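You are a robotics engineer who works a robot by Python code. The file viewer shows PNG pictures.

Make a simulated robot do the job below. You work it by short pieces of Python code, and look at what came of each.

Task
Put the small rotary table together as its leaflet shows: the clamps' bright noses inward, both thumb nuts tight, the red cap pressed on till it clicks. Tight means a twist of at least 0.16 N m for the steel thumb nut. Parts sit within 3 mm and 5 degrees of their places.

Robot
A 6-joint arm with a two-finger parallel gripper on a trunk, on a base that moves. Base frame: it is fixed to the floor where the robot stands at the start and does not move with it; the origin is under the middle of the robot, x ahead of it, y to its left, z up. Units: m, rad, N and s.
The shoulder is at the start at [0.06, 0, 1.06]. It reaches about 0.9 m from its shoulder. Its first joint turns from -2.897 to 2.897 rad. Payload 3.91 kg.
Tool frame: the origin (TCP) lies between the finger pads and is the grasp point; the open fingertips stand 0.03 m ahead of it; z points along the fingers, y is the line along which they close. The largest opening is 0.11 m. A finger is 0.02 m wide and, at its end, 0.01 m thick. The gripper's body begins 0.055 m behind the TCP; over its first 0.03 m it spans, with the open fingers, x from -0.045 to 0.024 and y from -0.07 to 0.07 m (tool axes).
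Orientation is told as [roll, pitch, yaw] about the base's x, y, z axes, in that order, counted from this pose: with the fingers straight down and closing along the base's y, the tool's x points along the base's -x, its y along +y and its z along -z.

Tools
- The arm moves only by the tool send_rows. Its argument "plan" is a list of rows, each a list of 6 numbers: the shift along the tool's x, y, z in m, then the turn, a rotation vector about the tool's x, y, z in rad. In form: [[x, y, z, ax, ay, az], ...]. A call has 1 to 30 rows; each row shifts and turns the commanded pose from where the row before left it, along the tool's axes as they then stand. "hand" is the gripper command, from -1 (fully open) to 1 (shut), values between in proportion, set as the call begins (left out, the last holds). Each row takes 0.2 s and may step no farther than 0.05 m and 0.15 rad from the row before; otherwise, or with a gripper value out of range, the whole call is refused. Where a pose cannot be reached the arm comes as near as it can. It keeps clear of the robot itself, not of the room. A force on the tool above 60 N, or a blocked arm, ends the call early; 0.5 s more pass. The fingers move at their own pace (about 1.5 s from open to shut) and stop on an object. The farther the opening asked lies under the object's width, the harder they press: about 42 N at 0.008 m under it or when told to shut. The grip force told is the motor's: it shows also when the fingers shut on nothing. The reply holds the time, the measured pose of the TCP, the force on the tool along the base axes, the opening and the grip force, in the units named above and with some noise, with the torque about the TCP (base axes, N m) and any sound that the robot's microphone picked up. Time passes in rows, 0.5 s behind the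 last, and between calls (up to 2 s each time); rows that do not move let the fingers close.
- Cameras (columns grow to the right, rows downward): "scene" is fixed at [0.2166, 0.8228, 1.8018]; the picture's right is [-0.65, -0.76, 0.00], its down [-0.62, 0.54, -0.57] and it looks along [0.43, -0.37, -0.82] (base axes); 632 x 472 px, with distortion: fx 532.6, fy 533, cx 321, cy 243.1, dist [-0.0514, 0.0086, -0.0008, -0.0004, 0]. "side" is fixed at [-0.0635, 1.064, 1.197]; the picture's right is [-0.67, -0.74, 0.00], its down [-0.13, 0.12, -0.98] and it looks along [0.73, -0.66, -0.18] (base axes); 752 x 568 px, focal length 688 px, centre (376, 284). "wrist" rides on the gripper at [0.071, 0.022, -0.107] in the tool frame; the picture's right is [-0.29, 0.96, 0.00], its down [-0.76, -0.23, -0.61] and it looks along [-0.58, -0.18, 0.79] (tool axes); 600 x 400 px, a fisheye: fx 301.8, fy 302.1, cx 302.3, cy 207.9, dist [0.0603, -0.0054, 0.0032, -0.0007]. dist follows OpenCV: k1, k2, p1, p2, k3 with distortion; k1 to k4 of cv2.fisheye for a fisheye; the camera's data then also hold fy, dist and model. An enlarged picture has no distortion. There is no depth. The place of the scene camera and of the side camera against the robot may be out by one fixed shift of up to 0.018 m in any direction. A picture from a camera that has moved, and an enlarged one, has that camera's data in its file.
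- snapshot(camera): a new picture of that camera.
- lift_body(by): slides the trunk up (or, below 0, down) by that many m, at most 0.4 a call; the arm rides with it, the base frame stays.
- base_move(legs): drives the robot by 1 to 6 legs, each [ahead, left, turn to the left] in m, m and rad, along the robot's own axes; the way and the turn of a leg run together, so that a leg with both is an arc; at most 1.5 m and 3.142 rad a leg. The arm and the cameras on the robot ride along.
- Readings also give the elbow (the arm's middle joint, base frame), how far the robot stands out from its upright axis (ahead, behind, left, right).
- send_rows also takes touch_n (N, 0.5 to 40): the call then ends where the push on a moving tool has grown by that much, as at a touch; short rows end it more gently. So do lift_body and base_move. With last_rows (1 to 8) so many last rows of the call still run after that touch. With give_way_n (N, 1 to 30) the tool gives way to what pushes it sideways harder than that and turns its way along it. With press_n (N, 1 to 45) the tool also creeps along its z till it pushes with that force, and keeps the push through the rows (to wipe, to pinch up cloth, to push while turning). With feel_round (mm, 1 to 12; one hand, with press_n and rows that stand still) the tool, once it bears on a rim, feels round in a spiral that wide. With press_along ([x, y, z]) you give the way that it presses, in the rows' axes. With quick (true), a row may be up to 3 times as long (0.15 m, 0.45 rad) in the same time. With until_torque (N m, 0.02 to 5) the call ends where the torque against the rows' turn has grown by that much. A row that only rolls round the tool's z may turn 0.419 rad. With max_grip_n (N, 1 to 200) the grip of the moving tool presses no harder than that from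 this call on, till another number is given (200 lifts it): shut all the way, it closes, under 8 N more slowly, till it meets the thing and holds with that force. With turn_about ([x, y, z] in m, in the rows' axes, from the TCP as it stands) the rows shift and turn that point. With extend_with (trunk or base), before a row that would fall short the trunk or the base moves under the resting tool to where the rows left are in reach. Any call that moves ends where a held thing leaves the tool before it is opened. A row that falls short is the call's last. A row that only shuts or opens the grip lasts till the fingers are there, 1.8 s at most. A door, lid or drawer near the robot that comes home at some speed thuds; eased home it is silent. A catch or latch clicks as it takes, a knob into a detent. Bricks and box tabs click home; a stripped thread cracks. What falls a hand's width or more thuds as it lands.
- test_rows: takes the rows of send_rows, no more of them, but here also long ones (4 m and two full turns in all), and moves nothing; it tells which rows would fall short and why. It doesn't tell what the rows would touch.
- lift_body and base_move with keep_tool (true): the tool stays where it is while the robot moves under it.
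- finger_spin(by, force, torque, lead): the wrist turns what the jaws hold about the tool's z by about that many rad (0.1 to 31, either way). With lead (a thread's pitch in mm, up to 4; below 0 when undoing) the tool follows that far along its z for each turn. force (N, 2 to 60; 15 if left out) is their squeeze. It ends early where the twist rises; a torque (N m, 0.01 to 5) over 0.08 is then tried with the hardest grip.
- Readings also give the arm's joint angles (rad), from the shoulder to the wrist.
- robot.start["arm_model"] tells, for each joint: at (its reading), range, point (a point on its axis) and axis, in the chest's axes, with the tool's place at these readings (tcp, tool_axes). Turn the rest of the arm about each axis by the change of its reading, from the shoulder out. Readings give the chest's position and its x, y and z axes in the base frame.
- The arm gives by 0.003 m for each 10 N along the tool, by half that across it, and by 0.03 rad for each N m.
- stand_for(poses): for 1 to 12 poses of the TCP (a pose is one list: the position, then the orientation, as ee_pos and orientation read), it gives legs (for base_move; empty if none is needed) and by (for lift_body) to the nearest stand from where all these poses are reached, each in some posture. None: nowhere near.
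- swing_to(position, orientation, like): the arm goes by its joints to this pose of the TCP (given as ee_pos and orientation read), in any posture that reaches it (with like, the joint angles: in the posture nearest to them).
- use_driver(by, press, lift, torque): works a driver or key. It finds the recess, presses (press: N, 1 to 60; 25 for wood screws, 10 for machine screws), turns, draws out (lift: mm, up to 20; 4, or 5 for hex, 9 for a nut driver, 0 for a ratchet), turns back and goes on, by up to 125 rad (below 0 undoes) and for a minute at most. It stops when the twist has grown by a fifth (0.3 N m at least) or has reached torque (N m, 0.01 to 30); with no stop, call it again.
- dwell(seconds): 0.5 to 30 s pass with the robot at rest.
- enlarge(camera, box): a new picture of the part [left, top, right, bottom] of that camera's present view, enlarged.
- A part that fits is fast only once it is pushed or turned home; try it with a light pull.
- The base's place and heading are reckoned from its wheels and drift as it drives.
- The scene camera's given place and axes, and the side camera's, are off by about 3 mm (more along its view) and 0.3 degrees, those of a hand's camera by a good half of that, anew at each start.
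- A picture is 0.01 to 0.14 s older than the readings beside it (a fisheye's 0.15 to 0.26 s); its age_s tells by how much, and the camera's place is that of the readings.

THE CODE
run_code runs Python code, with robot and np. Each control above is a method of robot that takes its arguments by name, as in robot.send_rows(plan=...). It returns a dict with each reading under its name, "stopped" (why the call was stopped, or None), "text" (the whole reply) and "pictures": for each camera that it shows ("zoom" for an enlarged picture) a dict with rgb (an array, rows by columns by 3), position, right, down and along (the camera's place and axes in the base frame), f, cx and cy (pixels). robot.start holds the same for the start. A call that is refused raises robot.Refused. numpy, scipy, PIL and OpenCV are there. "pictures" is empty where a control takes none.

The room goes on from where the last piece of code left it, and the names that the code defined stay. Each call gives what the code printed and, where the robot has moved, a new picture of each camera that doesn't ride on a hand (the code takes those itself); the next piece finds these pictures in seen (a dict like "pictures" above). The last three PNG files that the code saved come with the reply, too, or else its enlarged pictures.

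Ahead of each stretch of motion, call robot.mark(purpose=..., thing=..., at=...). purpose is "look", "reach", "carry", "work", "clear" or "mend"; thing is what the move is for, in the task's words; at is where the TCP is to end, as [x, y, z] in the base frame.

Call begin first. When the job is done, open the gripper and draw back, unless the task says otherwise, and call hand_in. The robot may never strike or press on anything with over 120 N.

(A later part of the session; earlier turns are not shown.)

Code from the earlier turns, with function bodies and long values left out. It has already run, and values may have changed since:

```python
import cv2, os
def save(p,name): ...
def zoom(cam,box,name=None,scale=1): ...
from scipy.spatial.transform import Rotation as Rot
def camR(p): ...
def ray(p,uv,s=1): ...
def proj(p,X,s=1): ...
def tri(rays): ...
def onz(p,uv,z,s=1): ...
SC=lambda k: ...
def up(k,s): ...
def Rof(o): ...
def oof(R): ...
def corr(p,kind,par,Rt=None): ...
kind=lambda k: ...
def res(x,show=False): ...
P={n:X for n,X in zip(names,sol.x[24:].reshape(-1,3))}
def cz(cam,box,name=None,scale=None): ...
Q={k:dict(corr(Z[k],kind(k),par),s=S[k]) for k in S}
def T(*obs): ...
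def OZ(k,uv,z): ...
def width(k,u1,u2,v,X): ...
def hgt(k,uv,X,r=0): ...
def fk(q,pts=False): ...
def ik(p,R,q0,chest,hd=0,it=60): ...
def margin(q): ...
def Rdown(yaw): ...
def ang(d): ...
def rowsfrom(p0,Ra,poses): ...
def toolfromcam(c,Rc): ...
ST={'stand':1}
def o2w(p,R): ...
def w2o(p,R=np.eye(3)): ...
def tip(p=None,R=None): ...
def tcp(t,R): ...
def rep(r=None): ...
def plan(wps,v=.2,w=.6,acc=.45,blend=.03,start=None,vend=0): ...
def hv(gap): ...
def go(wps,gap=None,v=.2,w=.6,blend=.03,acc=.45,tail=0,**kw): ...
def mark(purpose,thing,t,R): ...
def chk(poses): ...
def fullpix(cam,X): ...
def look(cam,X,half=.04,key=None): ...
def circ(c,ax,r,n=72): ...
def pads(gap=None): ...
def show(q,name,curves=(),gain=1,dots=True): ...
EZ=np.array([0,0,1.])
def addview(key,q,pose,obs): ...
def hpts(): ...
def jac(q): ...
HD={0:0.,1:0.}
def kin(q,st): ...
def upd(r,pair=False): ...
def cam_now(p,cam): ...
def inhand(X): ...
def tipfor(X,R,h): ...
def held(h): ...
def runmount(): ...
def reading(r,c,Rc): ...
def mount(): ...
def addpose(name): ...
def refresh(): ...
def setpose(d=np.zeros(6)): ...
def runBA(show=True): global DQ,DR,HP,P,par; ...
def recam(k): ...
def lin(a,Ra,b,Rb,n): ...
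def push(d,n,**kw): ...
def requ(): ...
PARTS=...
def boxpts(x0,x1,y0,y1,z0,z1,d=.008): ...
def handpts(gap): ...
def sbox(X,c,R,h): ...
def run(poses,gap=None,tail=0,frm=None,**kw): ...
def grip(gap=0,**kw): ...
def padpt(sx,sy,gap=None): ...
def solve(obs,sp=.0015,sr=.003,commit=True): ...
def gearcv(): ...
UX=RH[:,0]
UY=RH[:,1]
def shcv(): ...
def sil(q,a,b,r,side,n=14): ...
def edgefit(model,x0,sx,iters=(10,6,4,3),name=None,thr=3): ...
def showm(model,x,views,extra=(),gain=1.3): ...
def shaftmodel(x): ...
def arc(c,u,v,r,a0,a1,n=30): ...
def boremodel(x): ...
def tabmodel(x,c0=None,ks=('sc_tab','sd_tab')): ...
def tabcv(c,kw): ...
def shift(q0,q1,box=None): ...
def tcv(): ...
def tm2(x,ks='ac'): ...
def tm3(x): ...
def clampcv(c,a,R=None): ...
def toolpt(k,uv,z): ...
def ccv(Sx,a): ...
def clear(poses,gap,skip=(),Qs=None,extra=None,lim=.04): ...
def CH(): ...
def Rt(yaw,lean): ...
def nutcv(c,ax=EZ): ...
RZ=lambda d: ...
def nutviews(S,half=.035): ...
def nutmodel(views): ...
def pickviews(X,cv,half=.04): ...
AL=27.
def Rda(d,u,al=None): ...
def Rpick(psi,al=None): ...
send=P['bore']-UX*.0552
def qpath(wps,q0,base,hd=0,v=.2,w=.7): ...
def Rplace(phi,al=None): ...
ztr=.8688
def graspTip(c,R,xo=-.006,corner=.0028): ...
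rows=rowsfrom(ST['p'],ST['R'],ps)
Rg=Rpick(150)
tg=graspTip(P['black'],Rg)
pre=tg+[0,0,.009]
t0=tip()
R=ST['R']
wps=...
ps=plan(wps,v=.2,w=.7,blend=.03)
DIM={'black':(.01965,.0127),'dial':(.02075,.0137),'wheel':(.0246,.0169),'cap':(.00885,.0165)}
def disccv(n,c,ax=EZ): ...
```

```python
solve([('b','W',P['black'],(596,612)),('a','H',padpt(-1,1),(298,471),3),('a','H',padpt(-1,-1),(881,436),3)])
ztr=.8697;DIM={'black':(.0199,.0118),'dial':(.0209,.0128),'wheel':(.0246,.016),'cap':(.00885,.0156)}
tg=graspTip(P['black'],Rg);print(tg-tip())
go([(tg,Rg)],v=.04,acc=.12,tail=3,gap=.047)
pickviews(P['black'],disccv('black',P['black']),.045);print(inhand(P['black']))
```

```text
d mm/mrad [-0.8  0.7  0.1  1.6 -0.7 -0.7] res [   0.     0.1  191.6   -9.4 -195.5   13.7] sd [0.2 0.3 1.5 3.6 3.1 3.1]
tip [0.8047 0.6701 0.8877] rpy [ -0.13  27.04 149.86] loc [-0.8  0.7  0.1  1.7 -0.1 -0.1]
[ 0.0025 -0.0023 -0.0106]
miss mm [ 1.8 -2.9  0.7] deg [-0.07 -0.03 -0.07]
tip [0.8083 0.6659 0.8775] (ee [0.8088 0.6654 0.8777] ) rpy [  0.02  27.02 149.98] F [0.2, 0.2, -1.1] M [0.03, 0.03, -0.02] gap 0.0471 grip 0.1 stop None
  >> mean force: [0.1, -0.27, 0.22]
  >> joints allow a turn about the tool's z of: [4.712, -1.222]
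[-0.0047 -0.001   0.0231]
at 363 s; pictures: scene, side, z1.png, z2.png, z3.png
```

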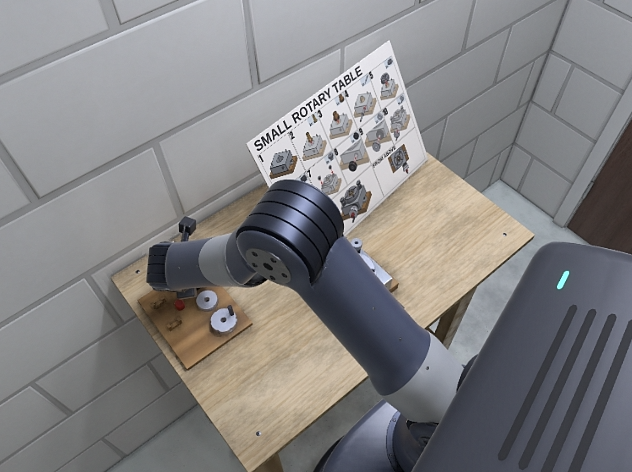

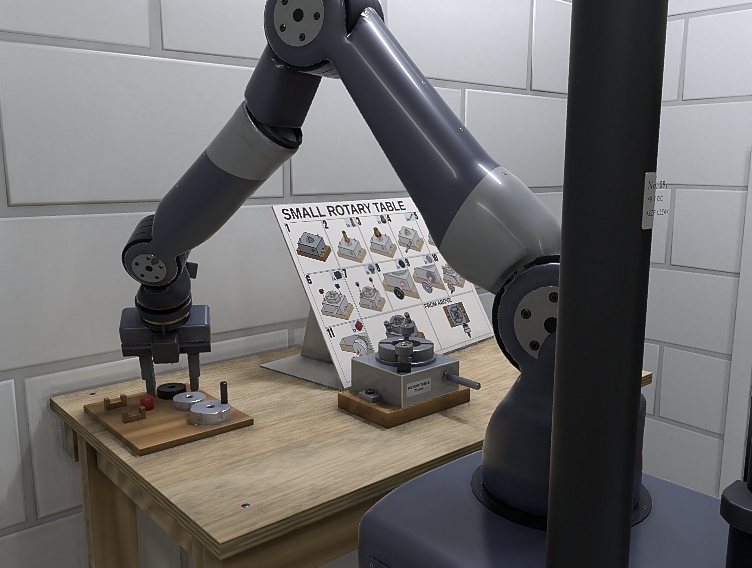

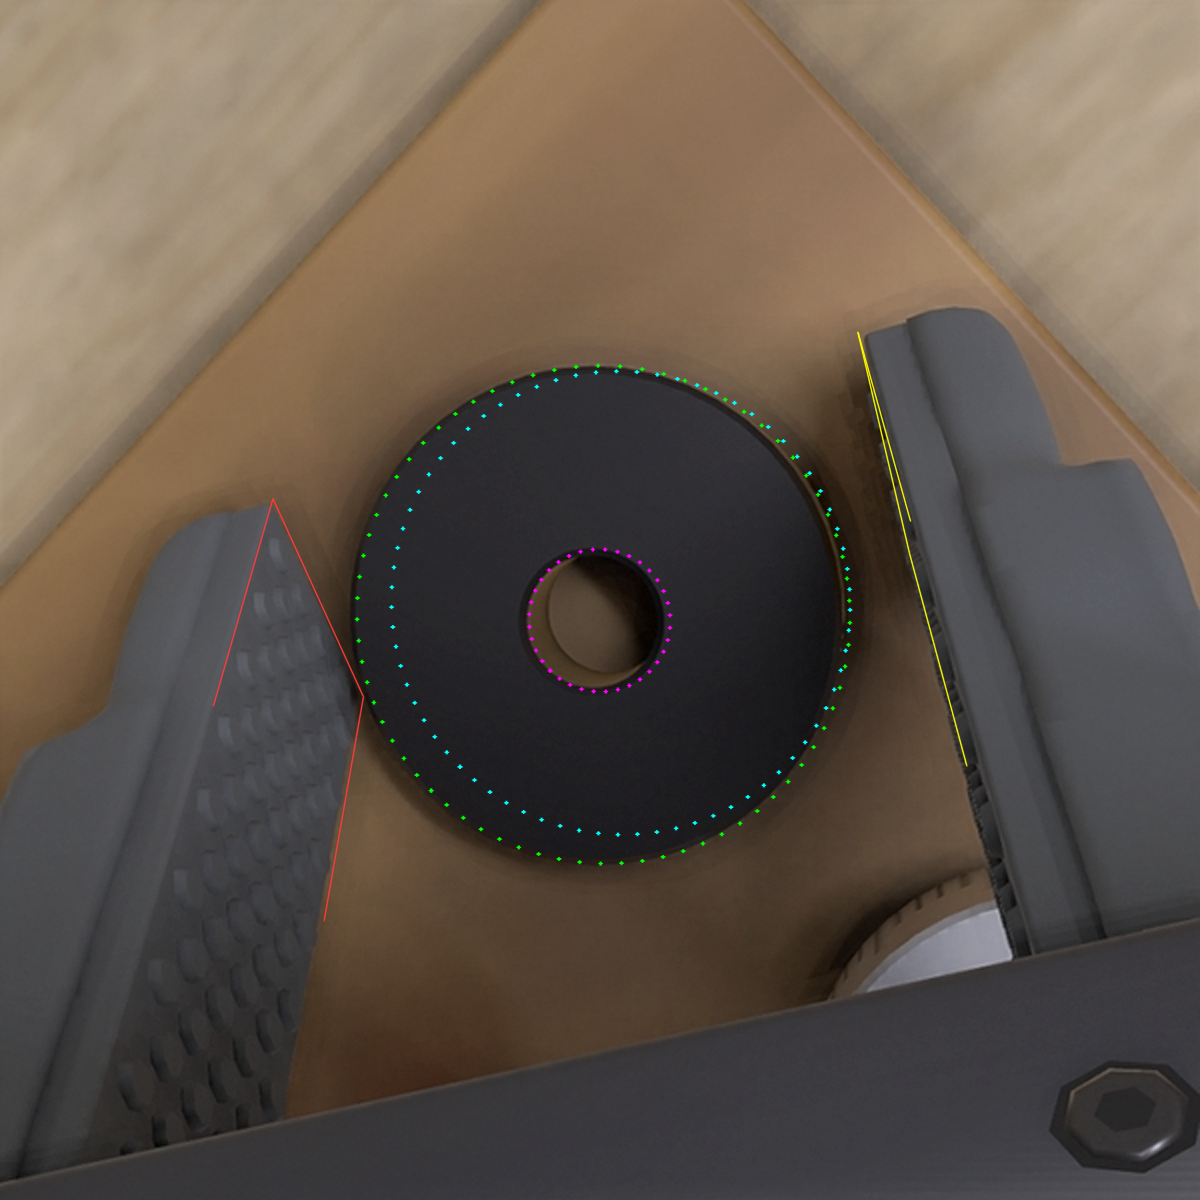

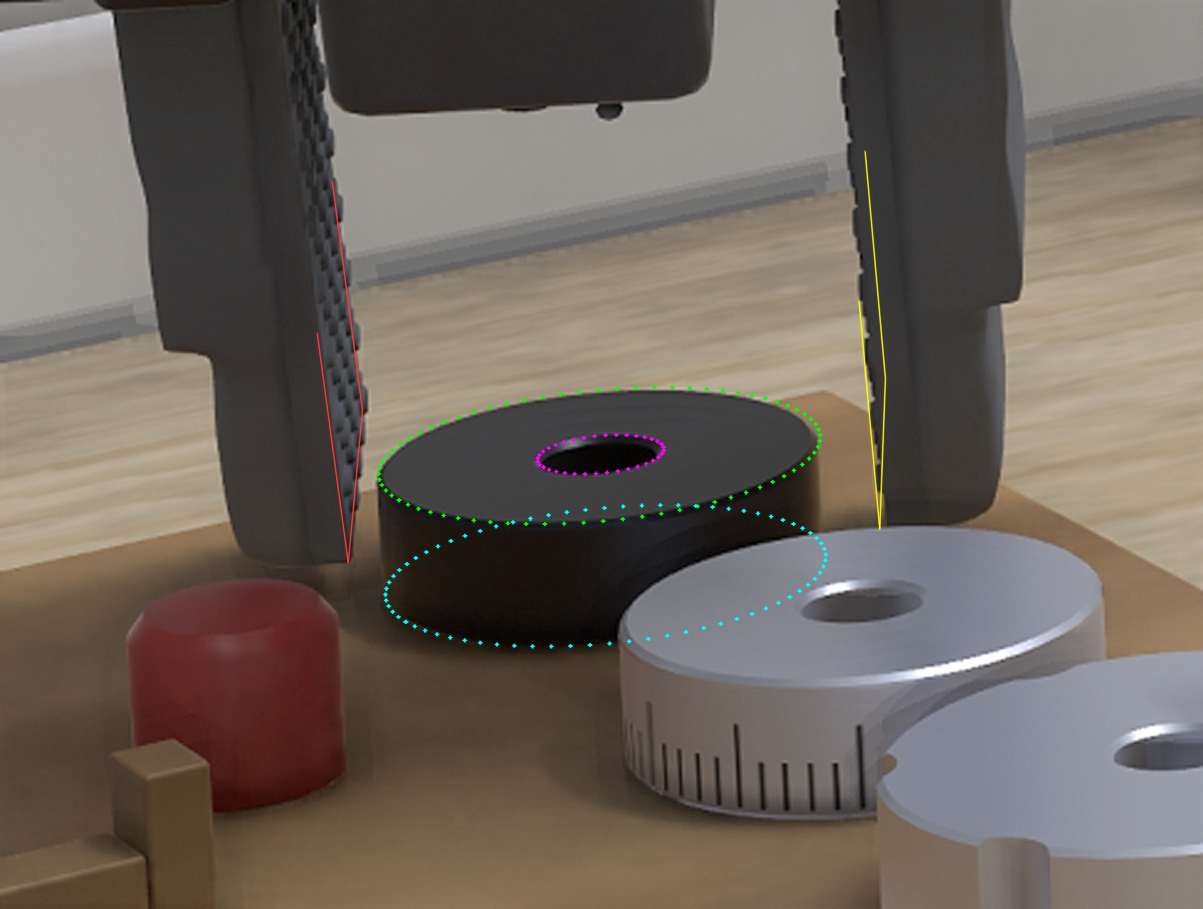

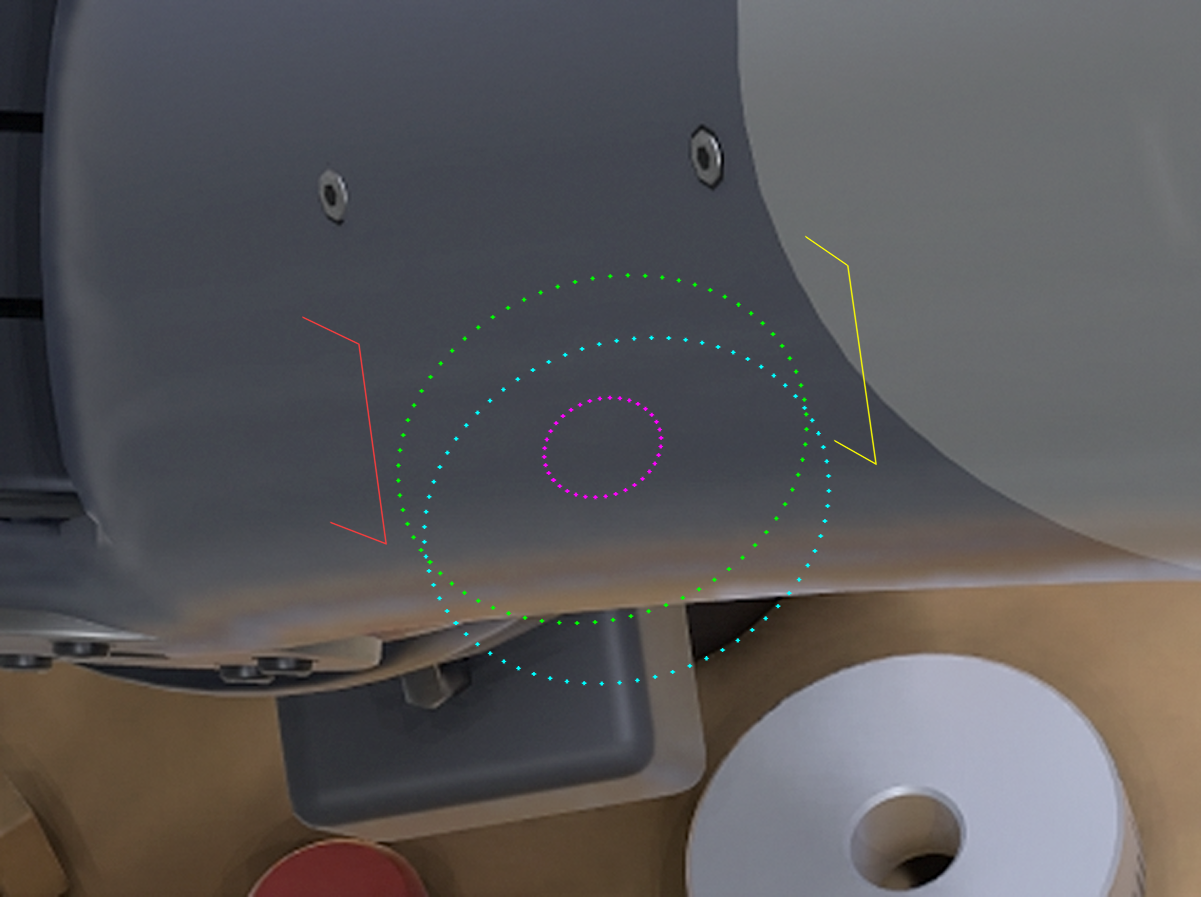

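```python
solve([('b','W',P['black'],(593,621)),('a','H',padpt(-1,-1),(349,562),3),('a','H',padpt(-1,1),(884,524),3)])
print(inhand(P['black']))
grip(0);r=run([],None,1) if ST['r']['grasp_force']<30 else None
pickviews(P['black'],disccv('black',P['black']),.045);print(inhand(P['black']))
```

```text
d mm/mrad [-0.3 -0.3  0.1 -0.5  0.3  0.3] res [ 0.5 -0.1  1.1 -0.6 -0.1  0.7] sd [0.2 0.2 0.3 3.  3.  3. ]
tip [0.808  0.6656 0.8777] rpy [  0.06  27.02 150.02] loc [-1.5  1.2 -0.   1.   0.7  1. ]
[-0.0047 -0.0015  0.0233]
miss mm [ 1.2  0.5 -1.4] deg [-0.14  0.12 -0.01]
tip [0.8088 0.6659 0.8767] (ee [0.809  0.6668 0.8757] ) rpy [  0.13  27.01 150.05] F [0.2, -0.2, 0.7] M [0.01, 0.01, 0.0] gap 0.0391 grip 41.4 stop None
  >> mean force: [-0.12, 0.05, -0.05]
  >> joints allow a turn about the tool's z of: [4.712, -1.222]
[-0.0047 -0.0008  0.0222]
at 364 s; pictures: scene, side, z1.png, z2.png, z3.png
```

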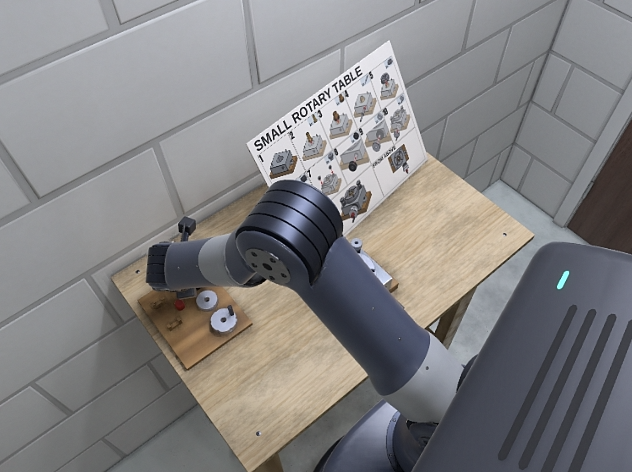

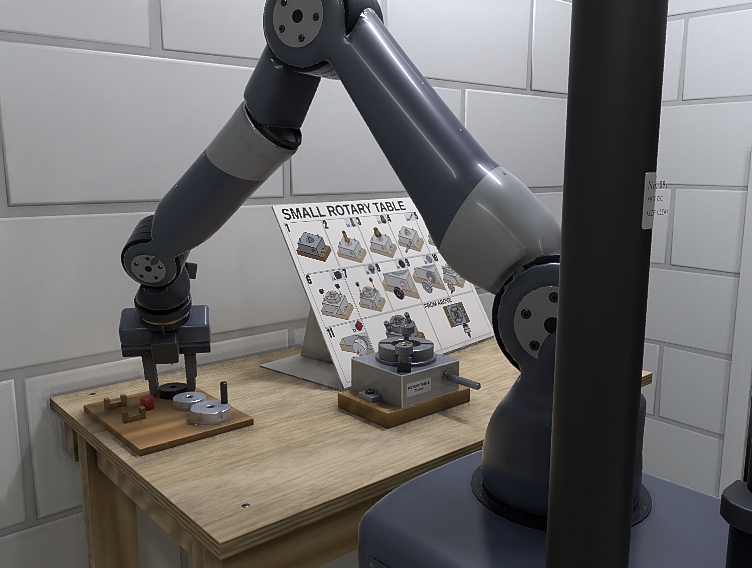

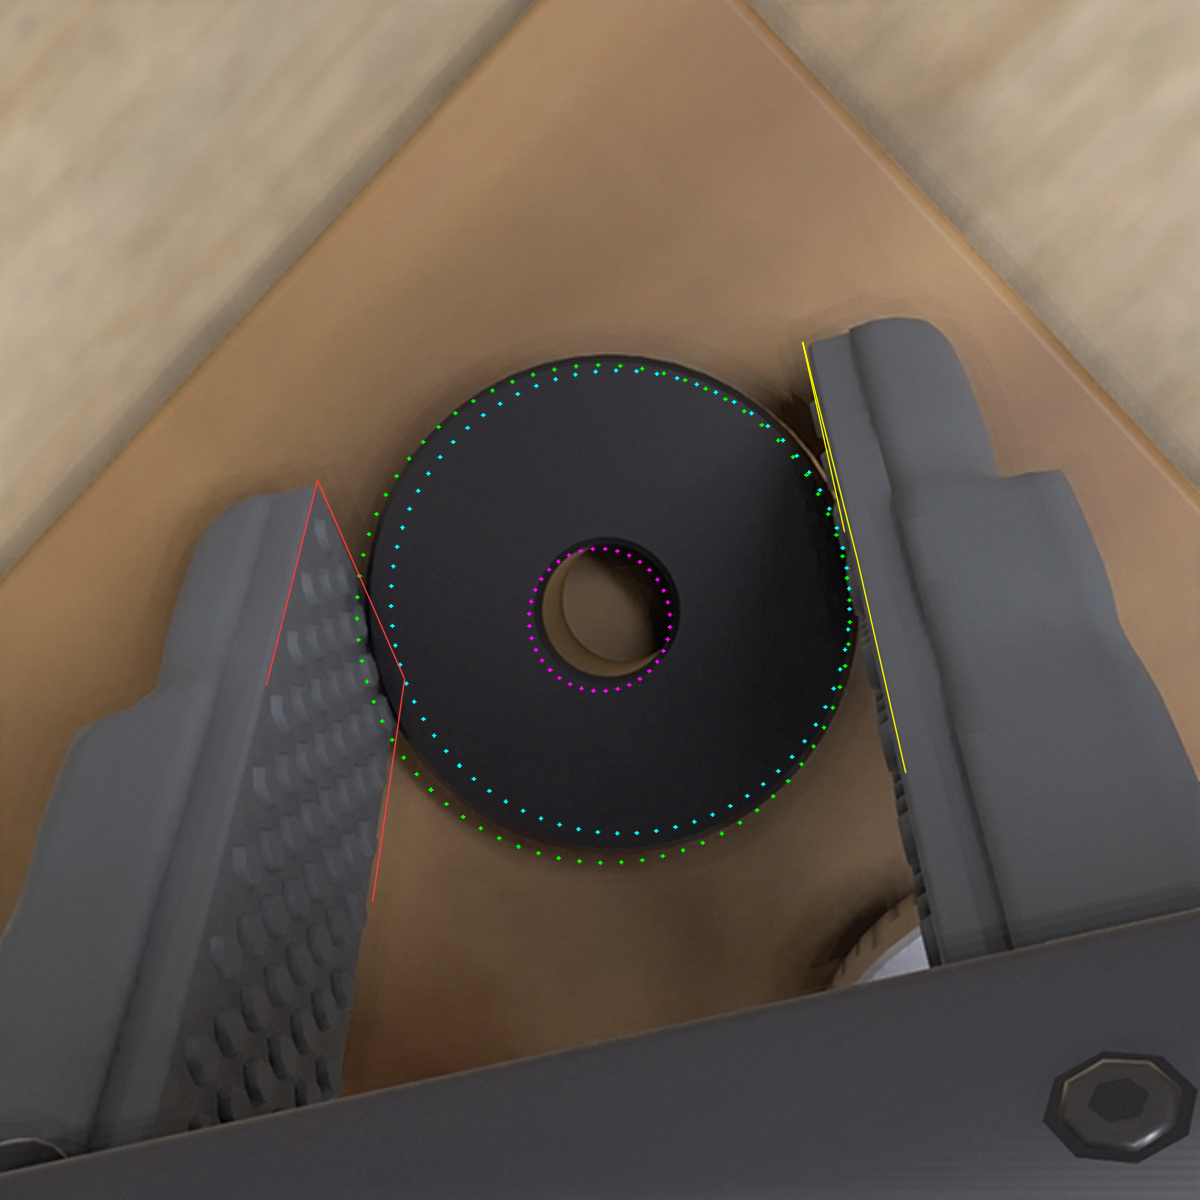

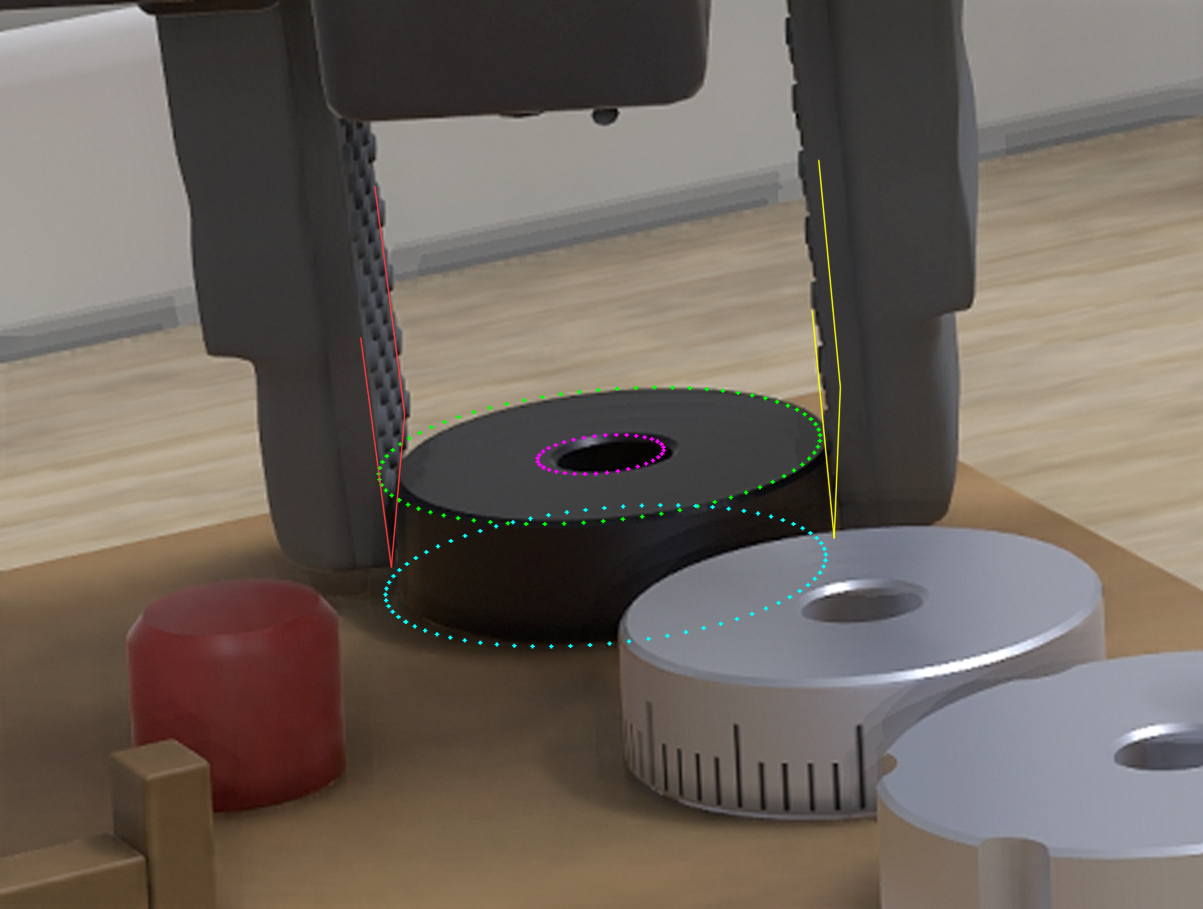

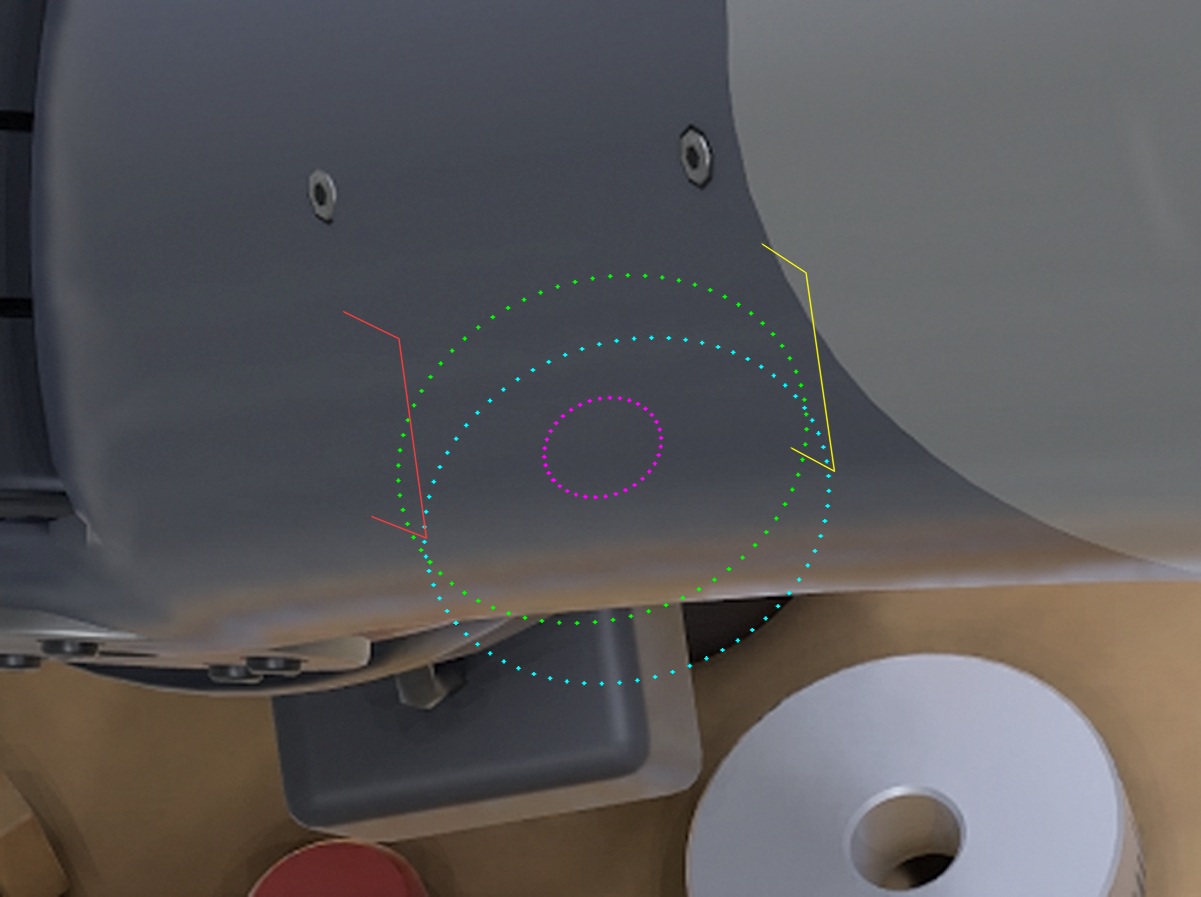

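```python
y=ST['R'][:,1];X1=OZ('a',(612.5,454),P['black'][2]);X1=P['black']+y*((X1-P['black'])@y);print(X1-P['black'])
solve([('b','W',X1,(606,610)),('a','H',padpt(-1,1),(838,530),4)])
hn=inhand(X1);an=EZ@ST['R'];print(hn,an)
PARTS.pop('black')
show(Q['w0_fl'],'z1.png',gain=1.3)
print(Q['w0_fl']['position'],Q['w0_fl']['along'])
w=robot.snapshot(camera='wrist')['pictures']['wrist'];save(cv2.resize(w['rgb'],None,fx=2,fy=2),'z2.png')
save(cv2.resize(robot.start['pictures']['side']['rgb'],None,fx=1.6,fy=1.6),'z3.png')
```

```text
[-0.0006 -0.001   0.    ]
d mm/mrad [-0.7 -0.1  0.8 -0.1  0.1  0. ] res [0.1 0.  0.  0.1] sd [0.2 0.2 0.4 3.  3.  3. ]
tip [0.8081 0.6658 0.8775] rpy [  0.14  27.01 150.05] loc [-2.3  0.6  1.2  1.9 -1.   0.5]
[-0.0046 -0.0001  0.0232] [ 0.4541  0.0021 -0.8909]
[0.2398 0.2722 1.2871] [ 0.5804 -0.179  -0.7945]
at 364 s; pictures: z1.png, z2.png, z3.png
```

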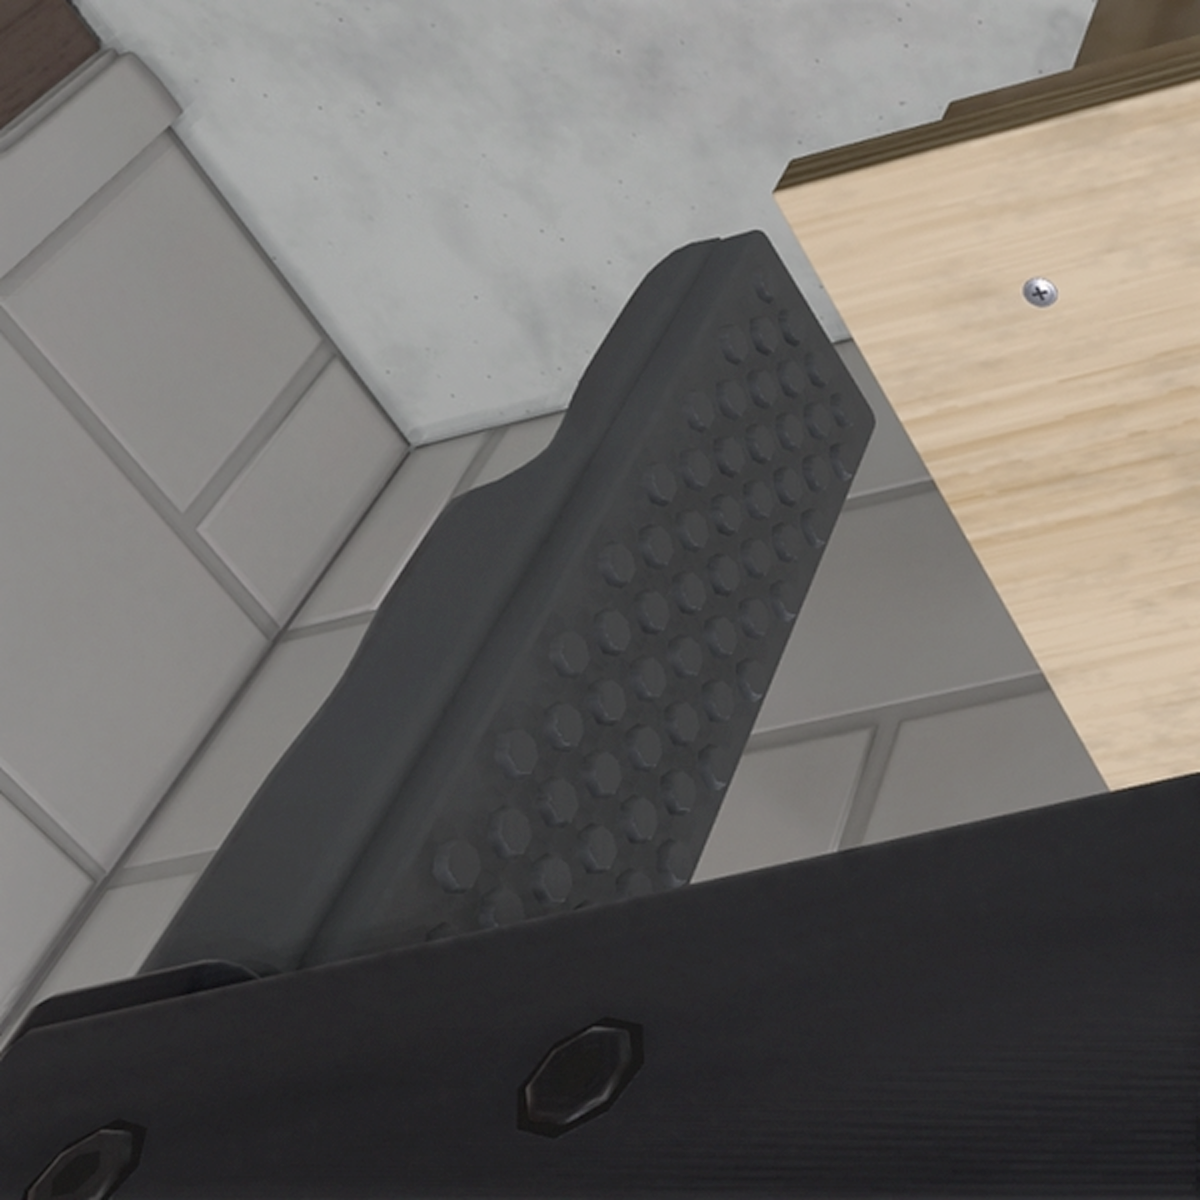

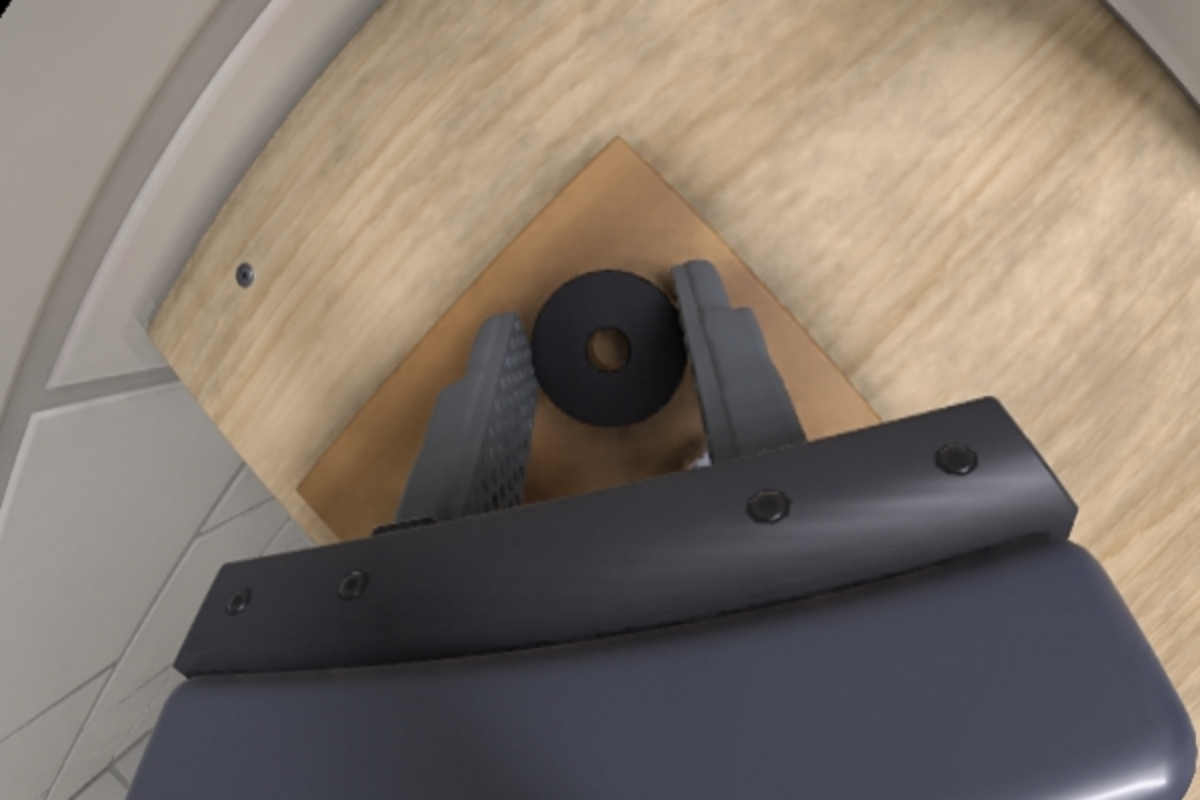

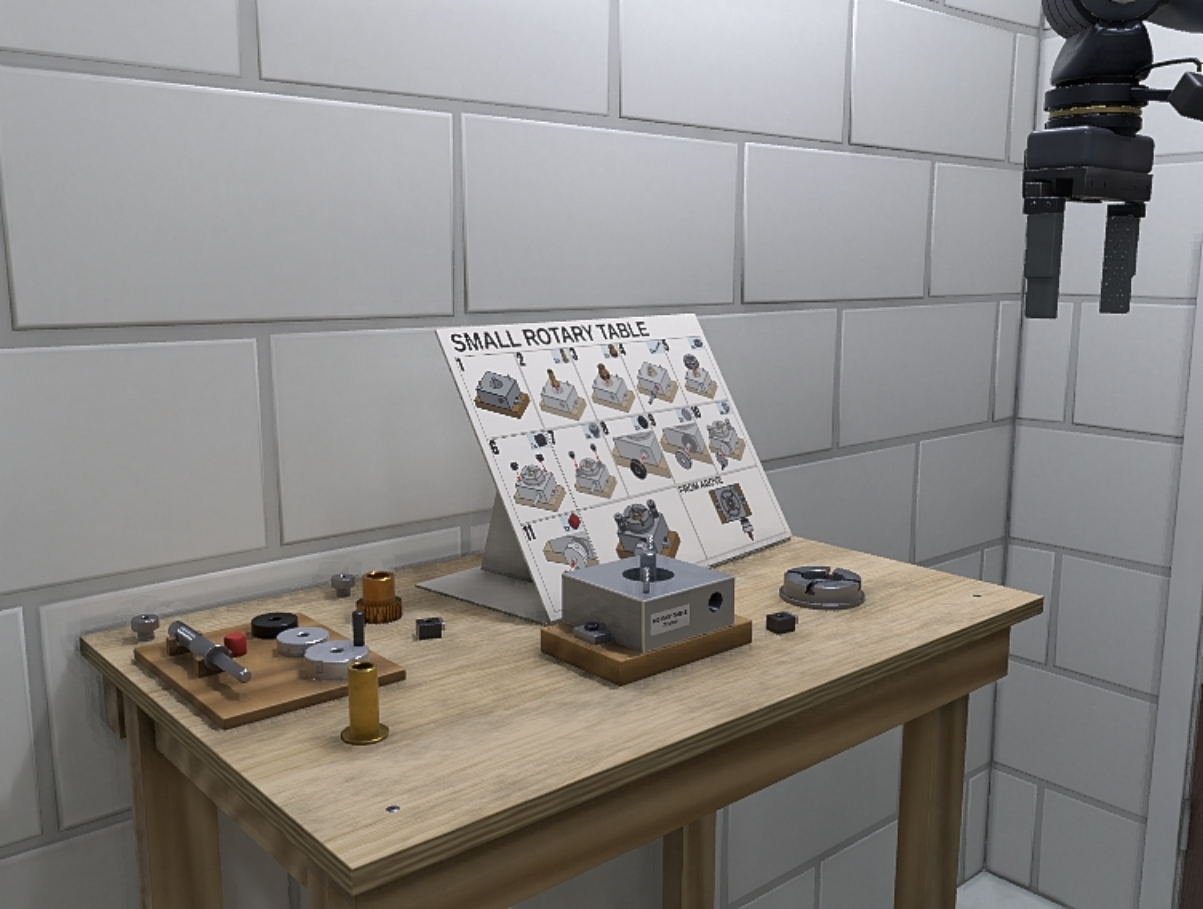

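```python
def Rfor(an,phi,d=None):
    d=UX if d is None else d
    R0=Rplace(phi);a=R0@an;v=np.cross(a,-d);return Rot.from_rotvec(v/max(np.linalg.norm(v),1e-9)*np.arcsin(np.linalg.norm(v))).as_matrix()@R0
def slerp(Ra,Rb,u): return Ra@Rot.from_rotvec(u*Rot.from_matrix(Ra.T@Rb).as_rotvec()).as_matrix()
hb=hn-an*DIM['black'][1]
dpts=np.vstack([circ(hn,an,.02,16),circ(hb,an,.02,16)])
Rp=Rfor(an,-15);hov=tipfor(send-UX*.008,Rp,hb);print(hov)
base=np.array([.03,.66]);sh=np.r_[base-np.array(ST['r']['robot x, y, heading'][:2]),0]
t1=tip()+[0,-.02,.075]+sh;R=ST['R']
r0=ST['r'];ST['r']=dict(r0);ST['r']['chest position']=[*base,1.06]
try:
    wps=[(np.array([.53,.60,.975]),slerp(R,Rp,.5)),(hov+[-.012,.04,.022],slerp(R,Rp,.95)),(hov+[-.008,0,0],Rp),(hov,Rp)]
    ps=plan(wps,v=.18,w=.55,blend=.03,start=(t1,R))
    Qs=chk(ps);clear(ps,.04,Qs=Qs,extra=dpts,lim=.08);print(Qs[:,:7].round(2))
    ps2=lin(hov,Rp,hov+UX*.0602,Rp,6);clear(ps2,.05,skip=('shaft',),lim=.08)
finally: ST['r']=r0
```

```text
[0.4549 0.4116 0.9009]
rows 30 ik err 0.0 margin 0.28 max dq 0.14 q end [ 1.05  0.81  0.    2.03  1.82  1.02 -2.52]
{'shaft': (10.4, 29), 'bench': (24.5, 29), 'nutN': (34.3, 21), 'clampN': (37.9, 20), 'housing': (39.7, 20), 'flange': (60.6, 21), 'table': (60.7, 22), 'board': (64.3, 29), 'tray': (77.3, 0)}
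[[-0.33  0.68  0.    1.44 -0.5   0.77 -1.95]
 [-0.3   0.65  0.    1.47 -0.46  0.74 -1.93]
 [-0.26  0.62  0.    1.51 -0.39  0.7  -1.92]
 [-0.22  0.59  0.    1.56 -0.32  0.66 -1.91]
 [-0.18  0.56  0.    1.6  -0.24  0.62 -1.91]
 [-0.13  0.53  0.    1.64 -0.15  0.59 -1.93]
 [-0.08  0.5   0.    1.68 -0.05  0.55 -1.96]
 [-0.03  0.48  0.    1.71  0.06  0.53 -2.  ]
 [ 0.02  0.45  0.    1.75  0.19  0.5  -2.06]
 [ 0.07  0.43  0.    1.79  0.32  0.49 -2.13]
 [ 0.13  0.42  0.    1.82  0.46  0.48 -2.2 ]
 [ 0.19  0.4   0.    1.85  0.6   0.49 -2.28]
 [ 0.24  0.39  0.    1.88  0.73  0.5  -2.35]
 [ 0.3   0.38  0.    1.91  0.86  0.52 -2.42]
 [ 0.36  0.37  0.    1.94  0.97  0.54 -2.48]
 [ 0.42  0.38  0.    1.97  1.1   0.57 -2.55]
 [ 0.48  0.4   0.    2.    1.21  0.6  -2.61]
 [ 0.54  0.42  0.    2.02  1.3   0.63 -2.65]
 [ 0.59  0.44  0.    2.04  1.39  0.67 -2.69]
 [ 0.65  0.46  0.    2.06  1.46  0.71 -2.71]
 [ 0.71  0.49  0.    2.08  1.52  0.75 -2.72]
 [ 0.76  0.52  0.    2.09  1.58  0.79 -2.73]
 [ 0.81  0.55  0.    2.1   1.62  0.84 -2.72]
 [ 0.86  0.58  0.    2.11  1.66  0.87 -2.71]
 [ 0.91  0.61  0.    2.12  1.7   0.91 -2.68]
 [ 0.95  0.64  0.    2.13  1.73  0.95 -2.66]
 [ 1.    0.67  0.    2.13  1.76  0.98 -2.63]
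 [ 1.04  0.73  0.    2.1   1.78  1.01 -2.58]
 [ 1.06  0.79  0.    2.05  1.8   1.02 -2.54]
 [ 1.05  0.81  0.    2.03  1.82  1.02 -2.52]]
rows 6 ik err 0.0 margin 0.49 max dq 0.03 q end [ 0.9   0.84  0.    1.92  1.92  0.95 -2.44]
{'housing': (7.6, 5), 'board': (15.1, 5), 'flange': (16.5, 5), 'table': (20.5, 5), 'bench': (23.2, 0), 'clampN': (26.3, 5), 'nutN': (27.3, 5)}
at 364 s; pictures: none, as the robot has not moved
```

```python
mark('carry','black disc',hov,Rp)
t0=tip();R=ST['R']
go([(t0+[0,0,.02],R),(t0+[0,-.02,.075],R)],v=.15,blend=.015)
r=robot.base_move(legs=[[float(sh[0]),float(sh[1]),0.]])
DR=np.vstack([DR,DR[1]]);HD[2]=r['robot x, y, heading'][2];ST['stand']=2;ST['loc']=np.zeros(6)
upd(r);rep();print(r['robot x, y, heading'],r['chest position'])
X=held(hn);cv=disccv('black',X,ST['R']@an)+pads()
a=look('side',X,.05,'a');show(a,'z1.png',cv,gain=1.3)
s=look('scene',X,.05,'s');show(s,'z2.png',cv,gain=1.3)
b=look('wrist',X,.13,'b');show(b,'z3.png',[circ(P['wheel'],EZ,.0057,24),circ(P['dial'],EZ,.0057,24),P['tray_n'],P['scr2'],P['tray_r']],gain=1.3)
```

```text
miss mm [ 0.1  1.3 -0.3] deg [0.01 0.   0.09]
tip [0.8082 0.6471 0.9522] (ee [0.8079 0.6468 0.9523] ) rpy [  0.13  27.01 150.08] F [0.3, -0.1, -0.1] M [-0.02, 0.01, 0.04] gap 0.0391 grip 41.1 stop None
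  >> joints allow a turn about the tool's z of: [4.887, -1.047]
tip [0.6295 0.7691 0.9497] (ee [0.6291 0.7695 0.9498] ) rpy [  0.3   27.03 150.25] F [-0.4, -0.5, -0.7] M [0.03, 0.02, -0.01] gap 0.0391 grip 41.9 stop None
[0.0257, 0.6618, 0.001] [0.0279, 0.6626, 1.0598]
at 368 s; pictures: scene, side, z1.png, z2.png, z3.png
```

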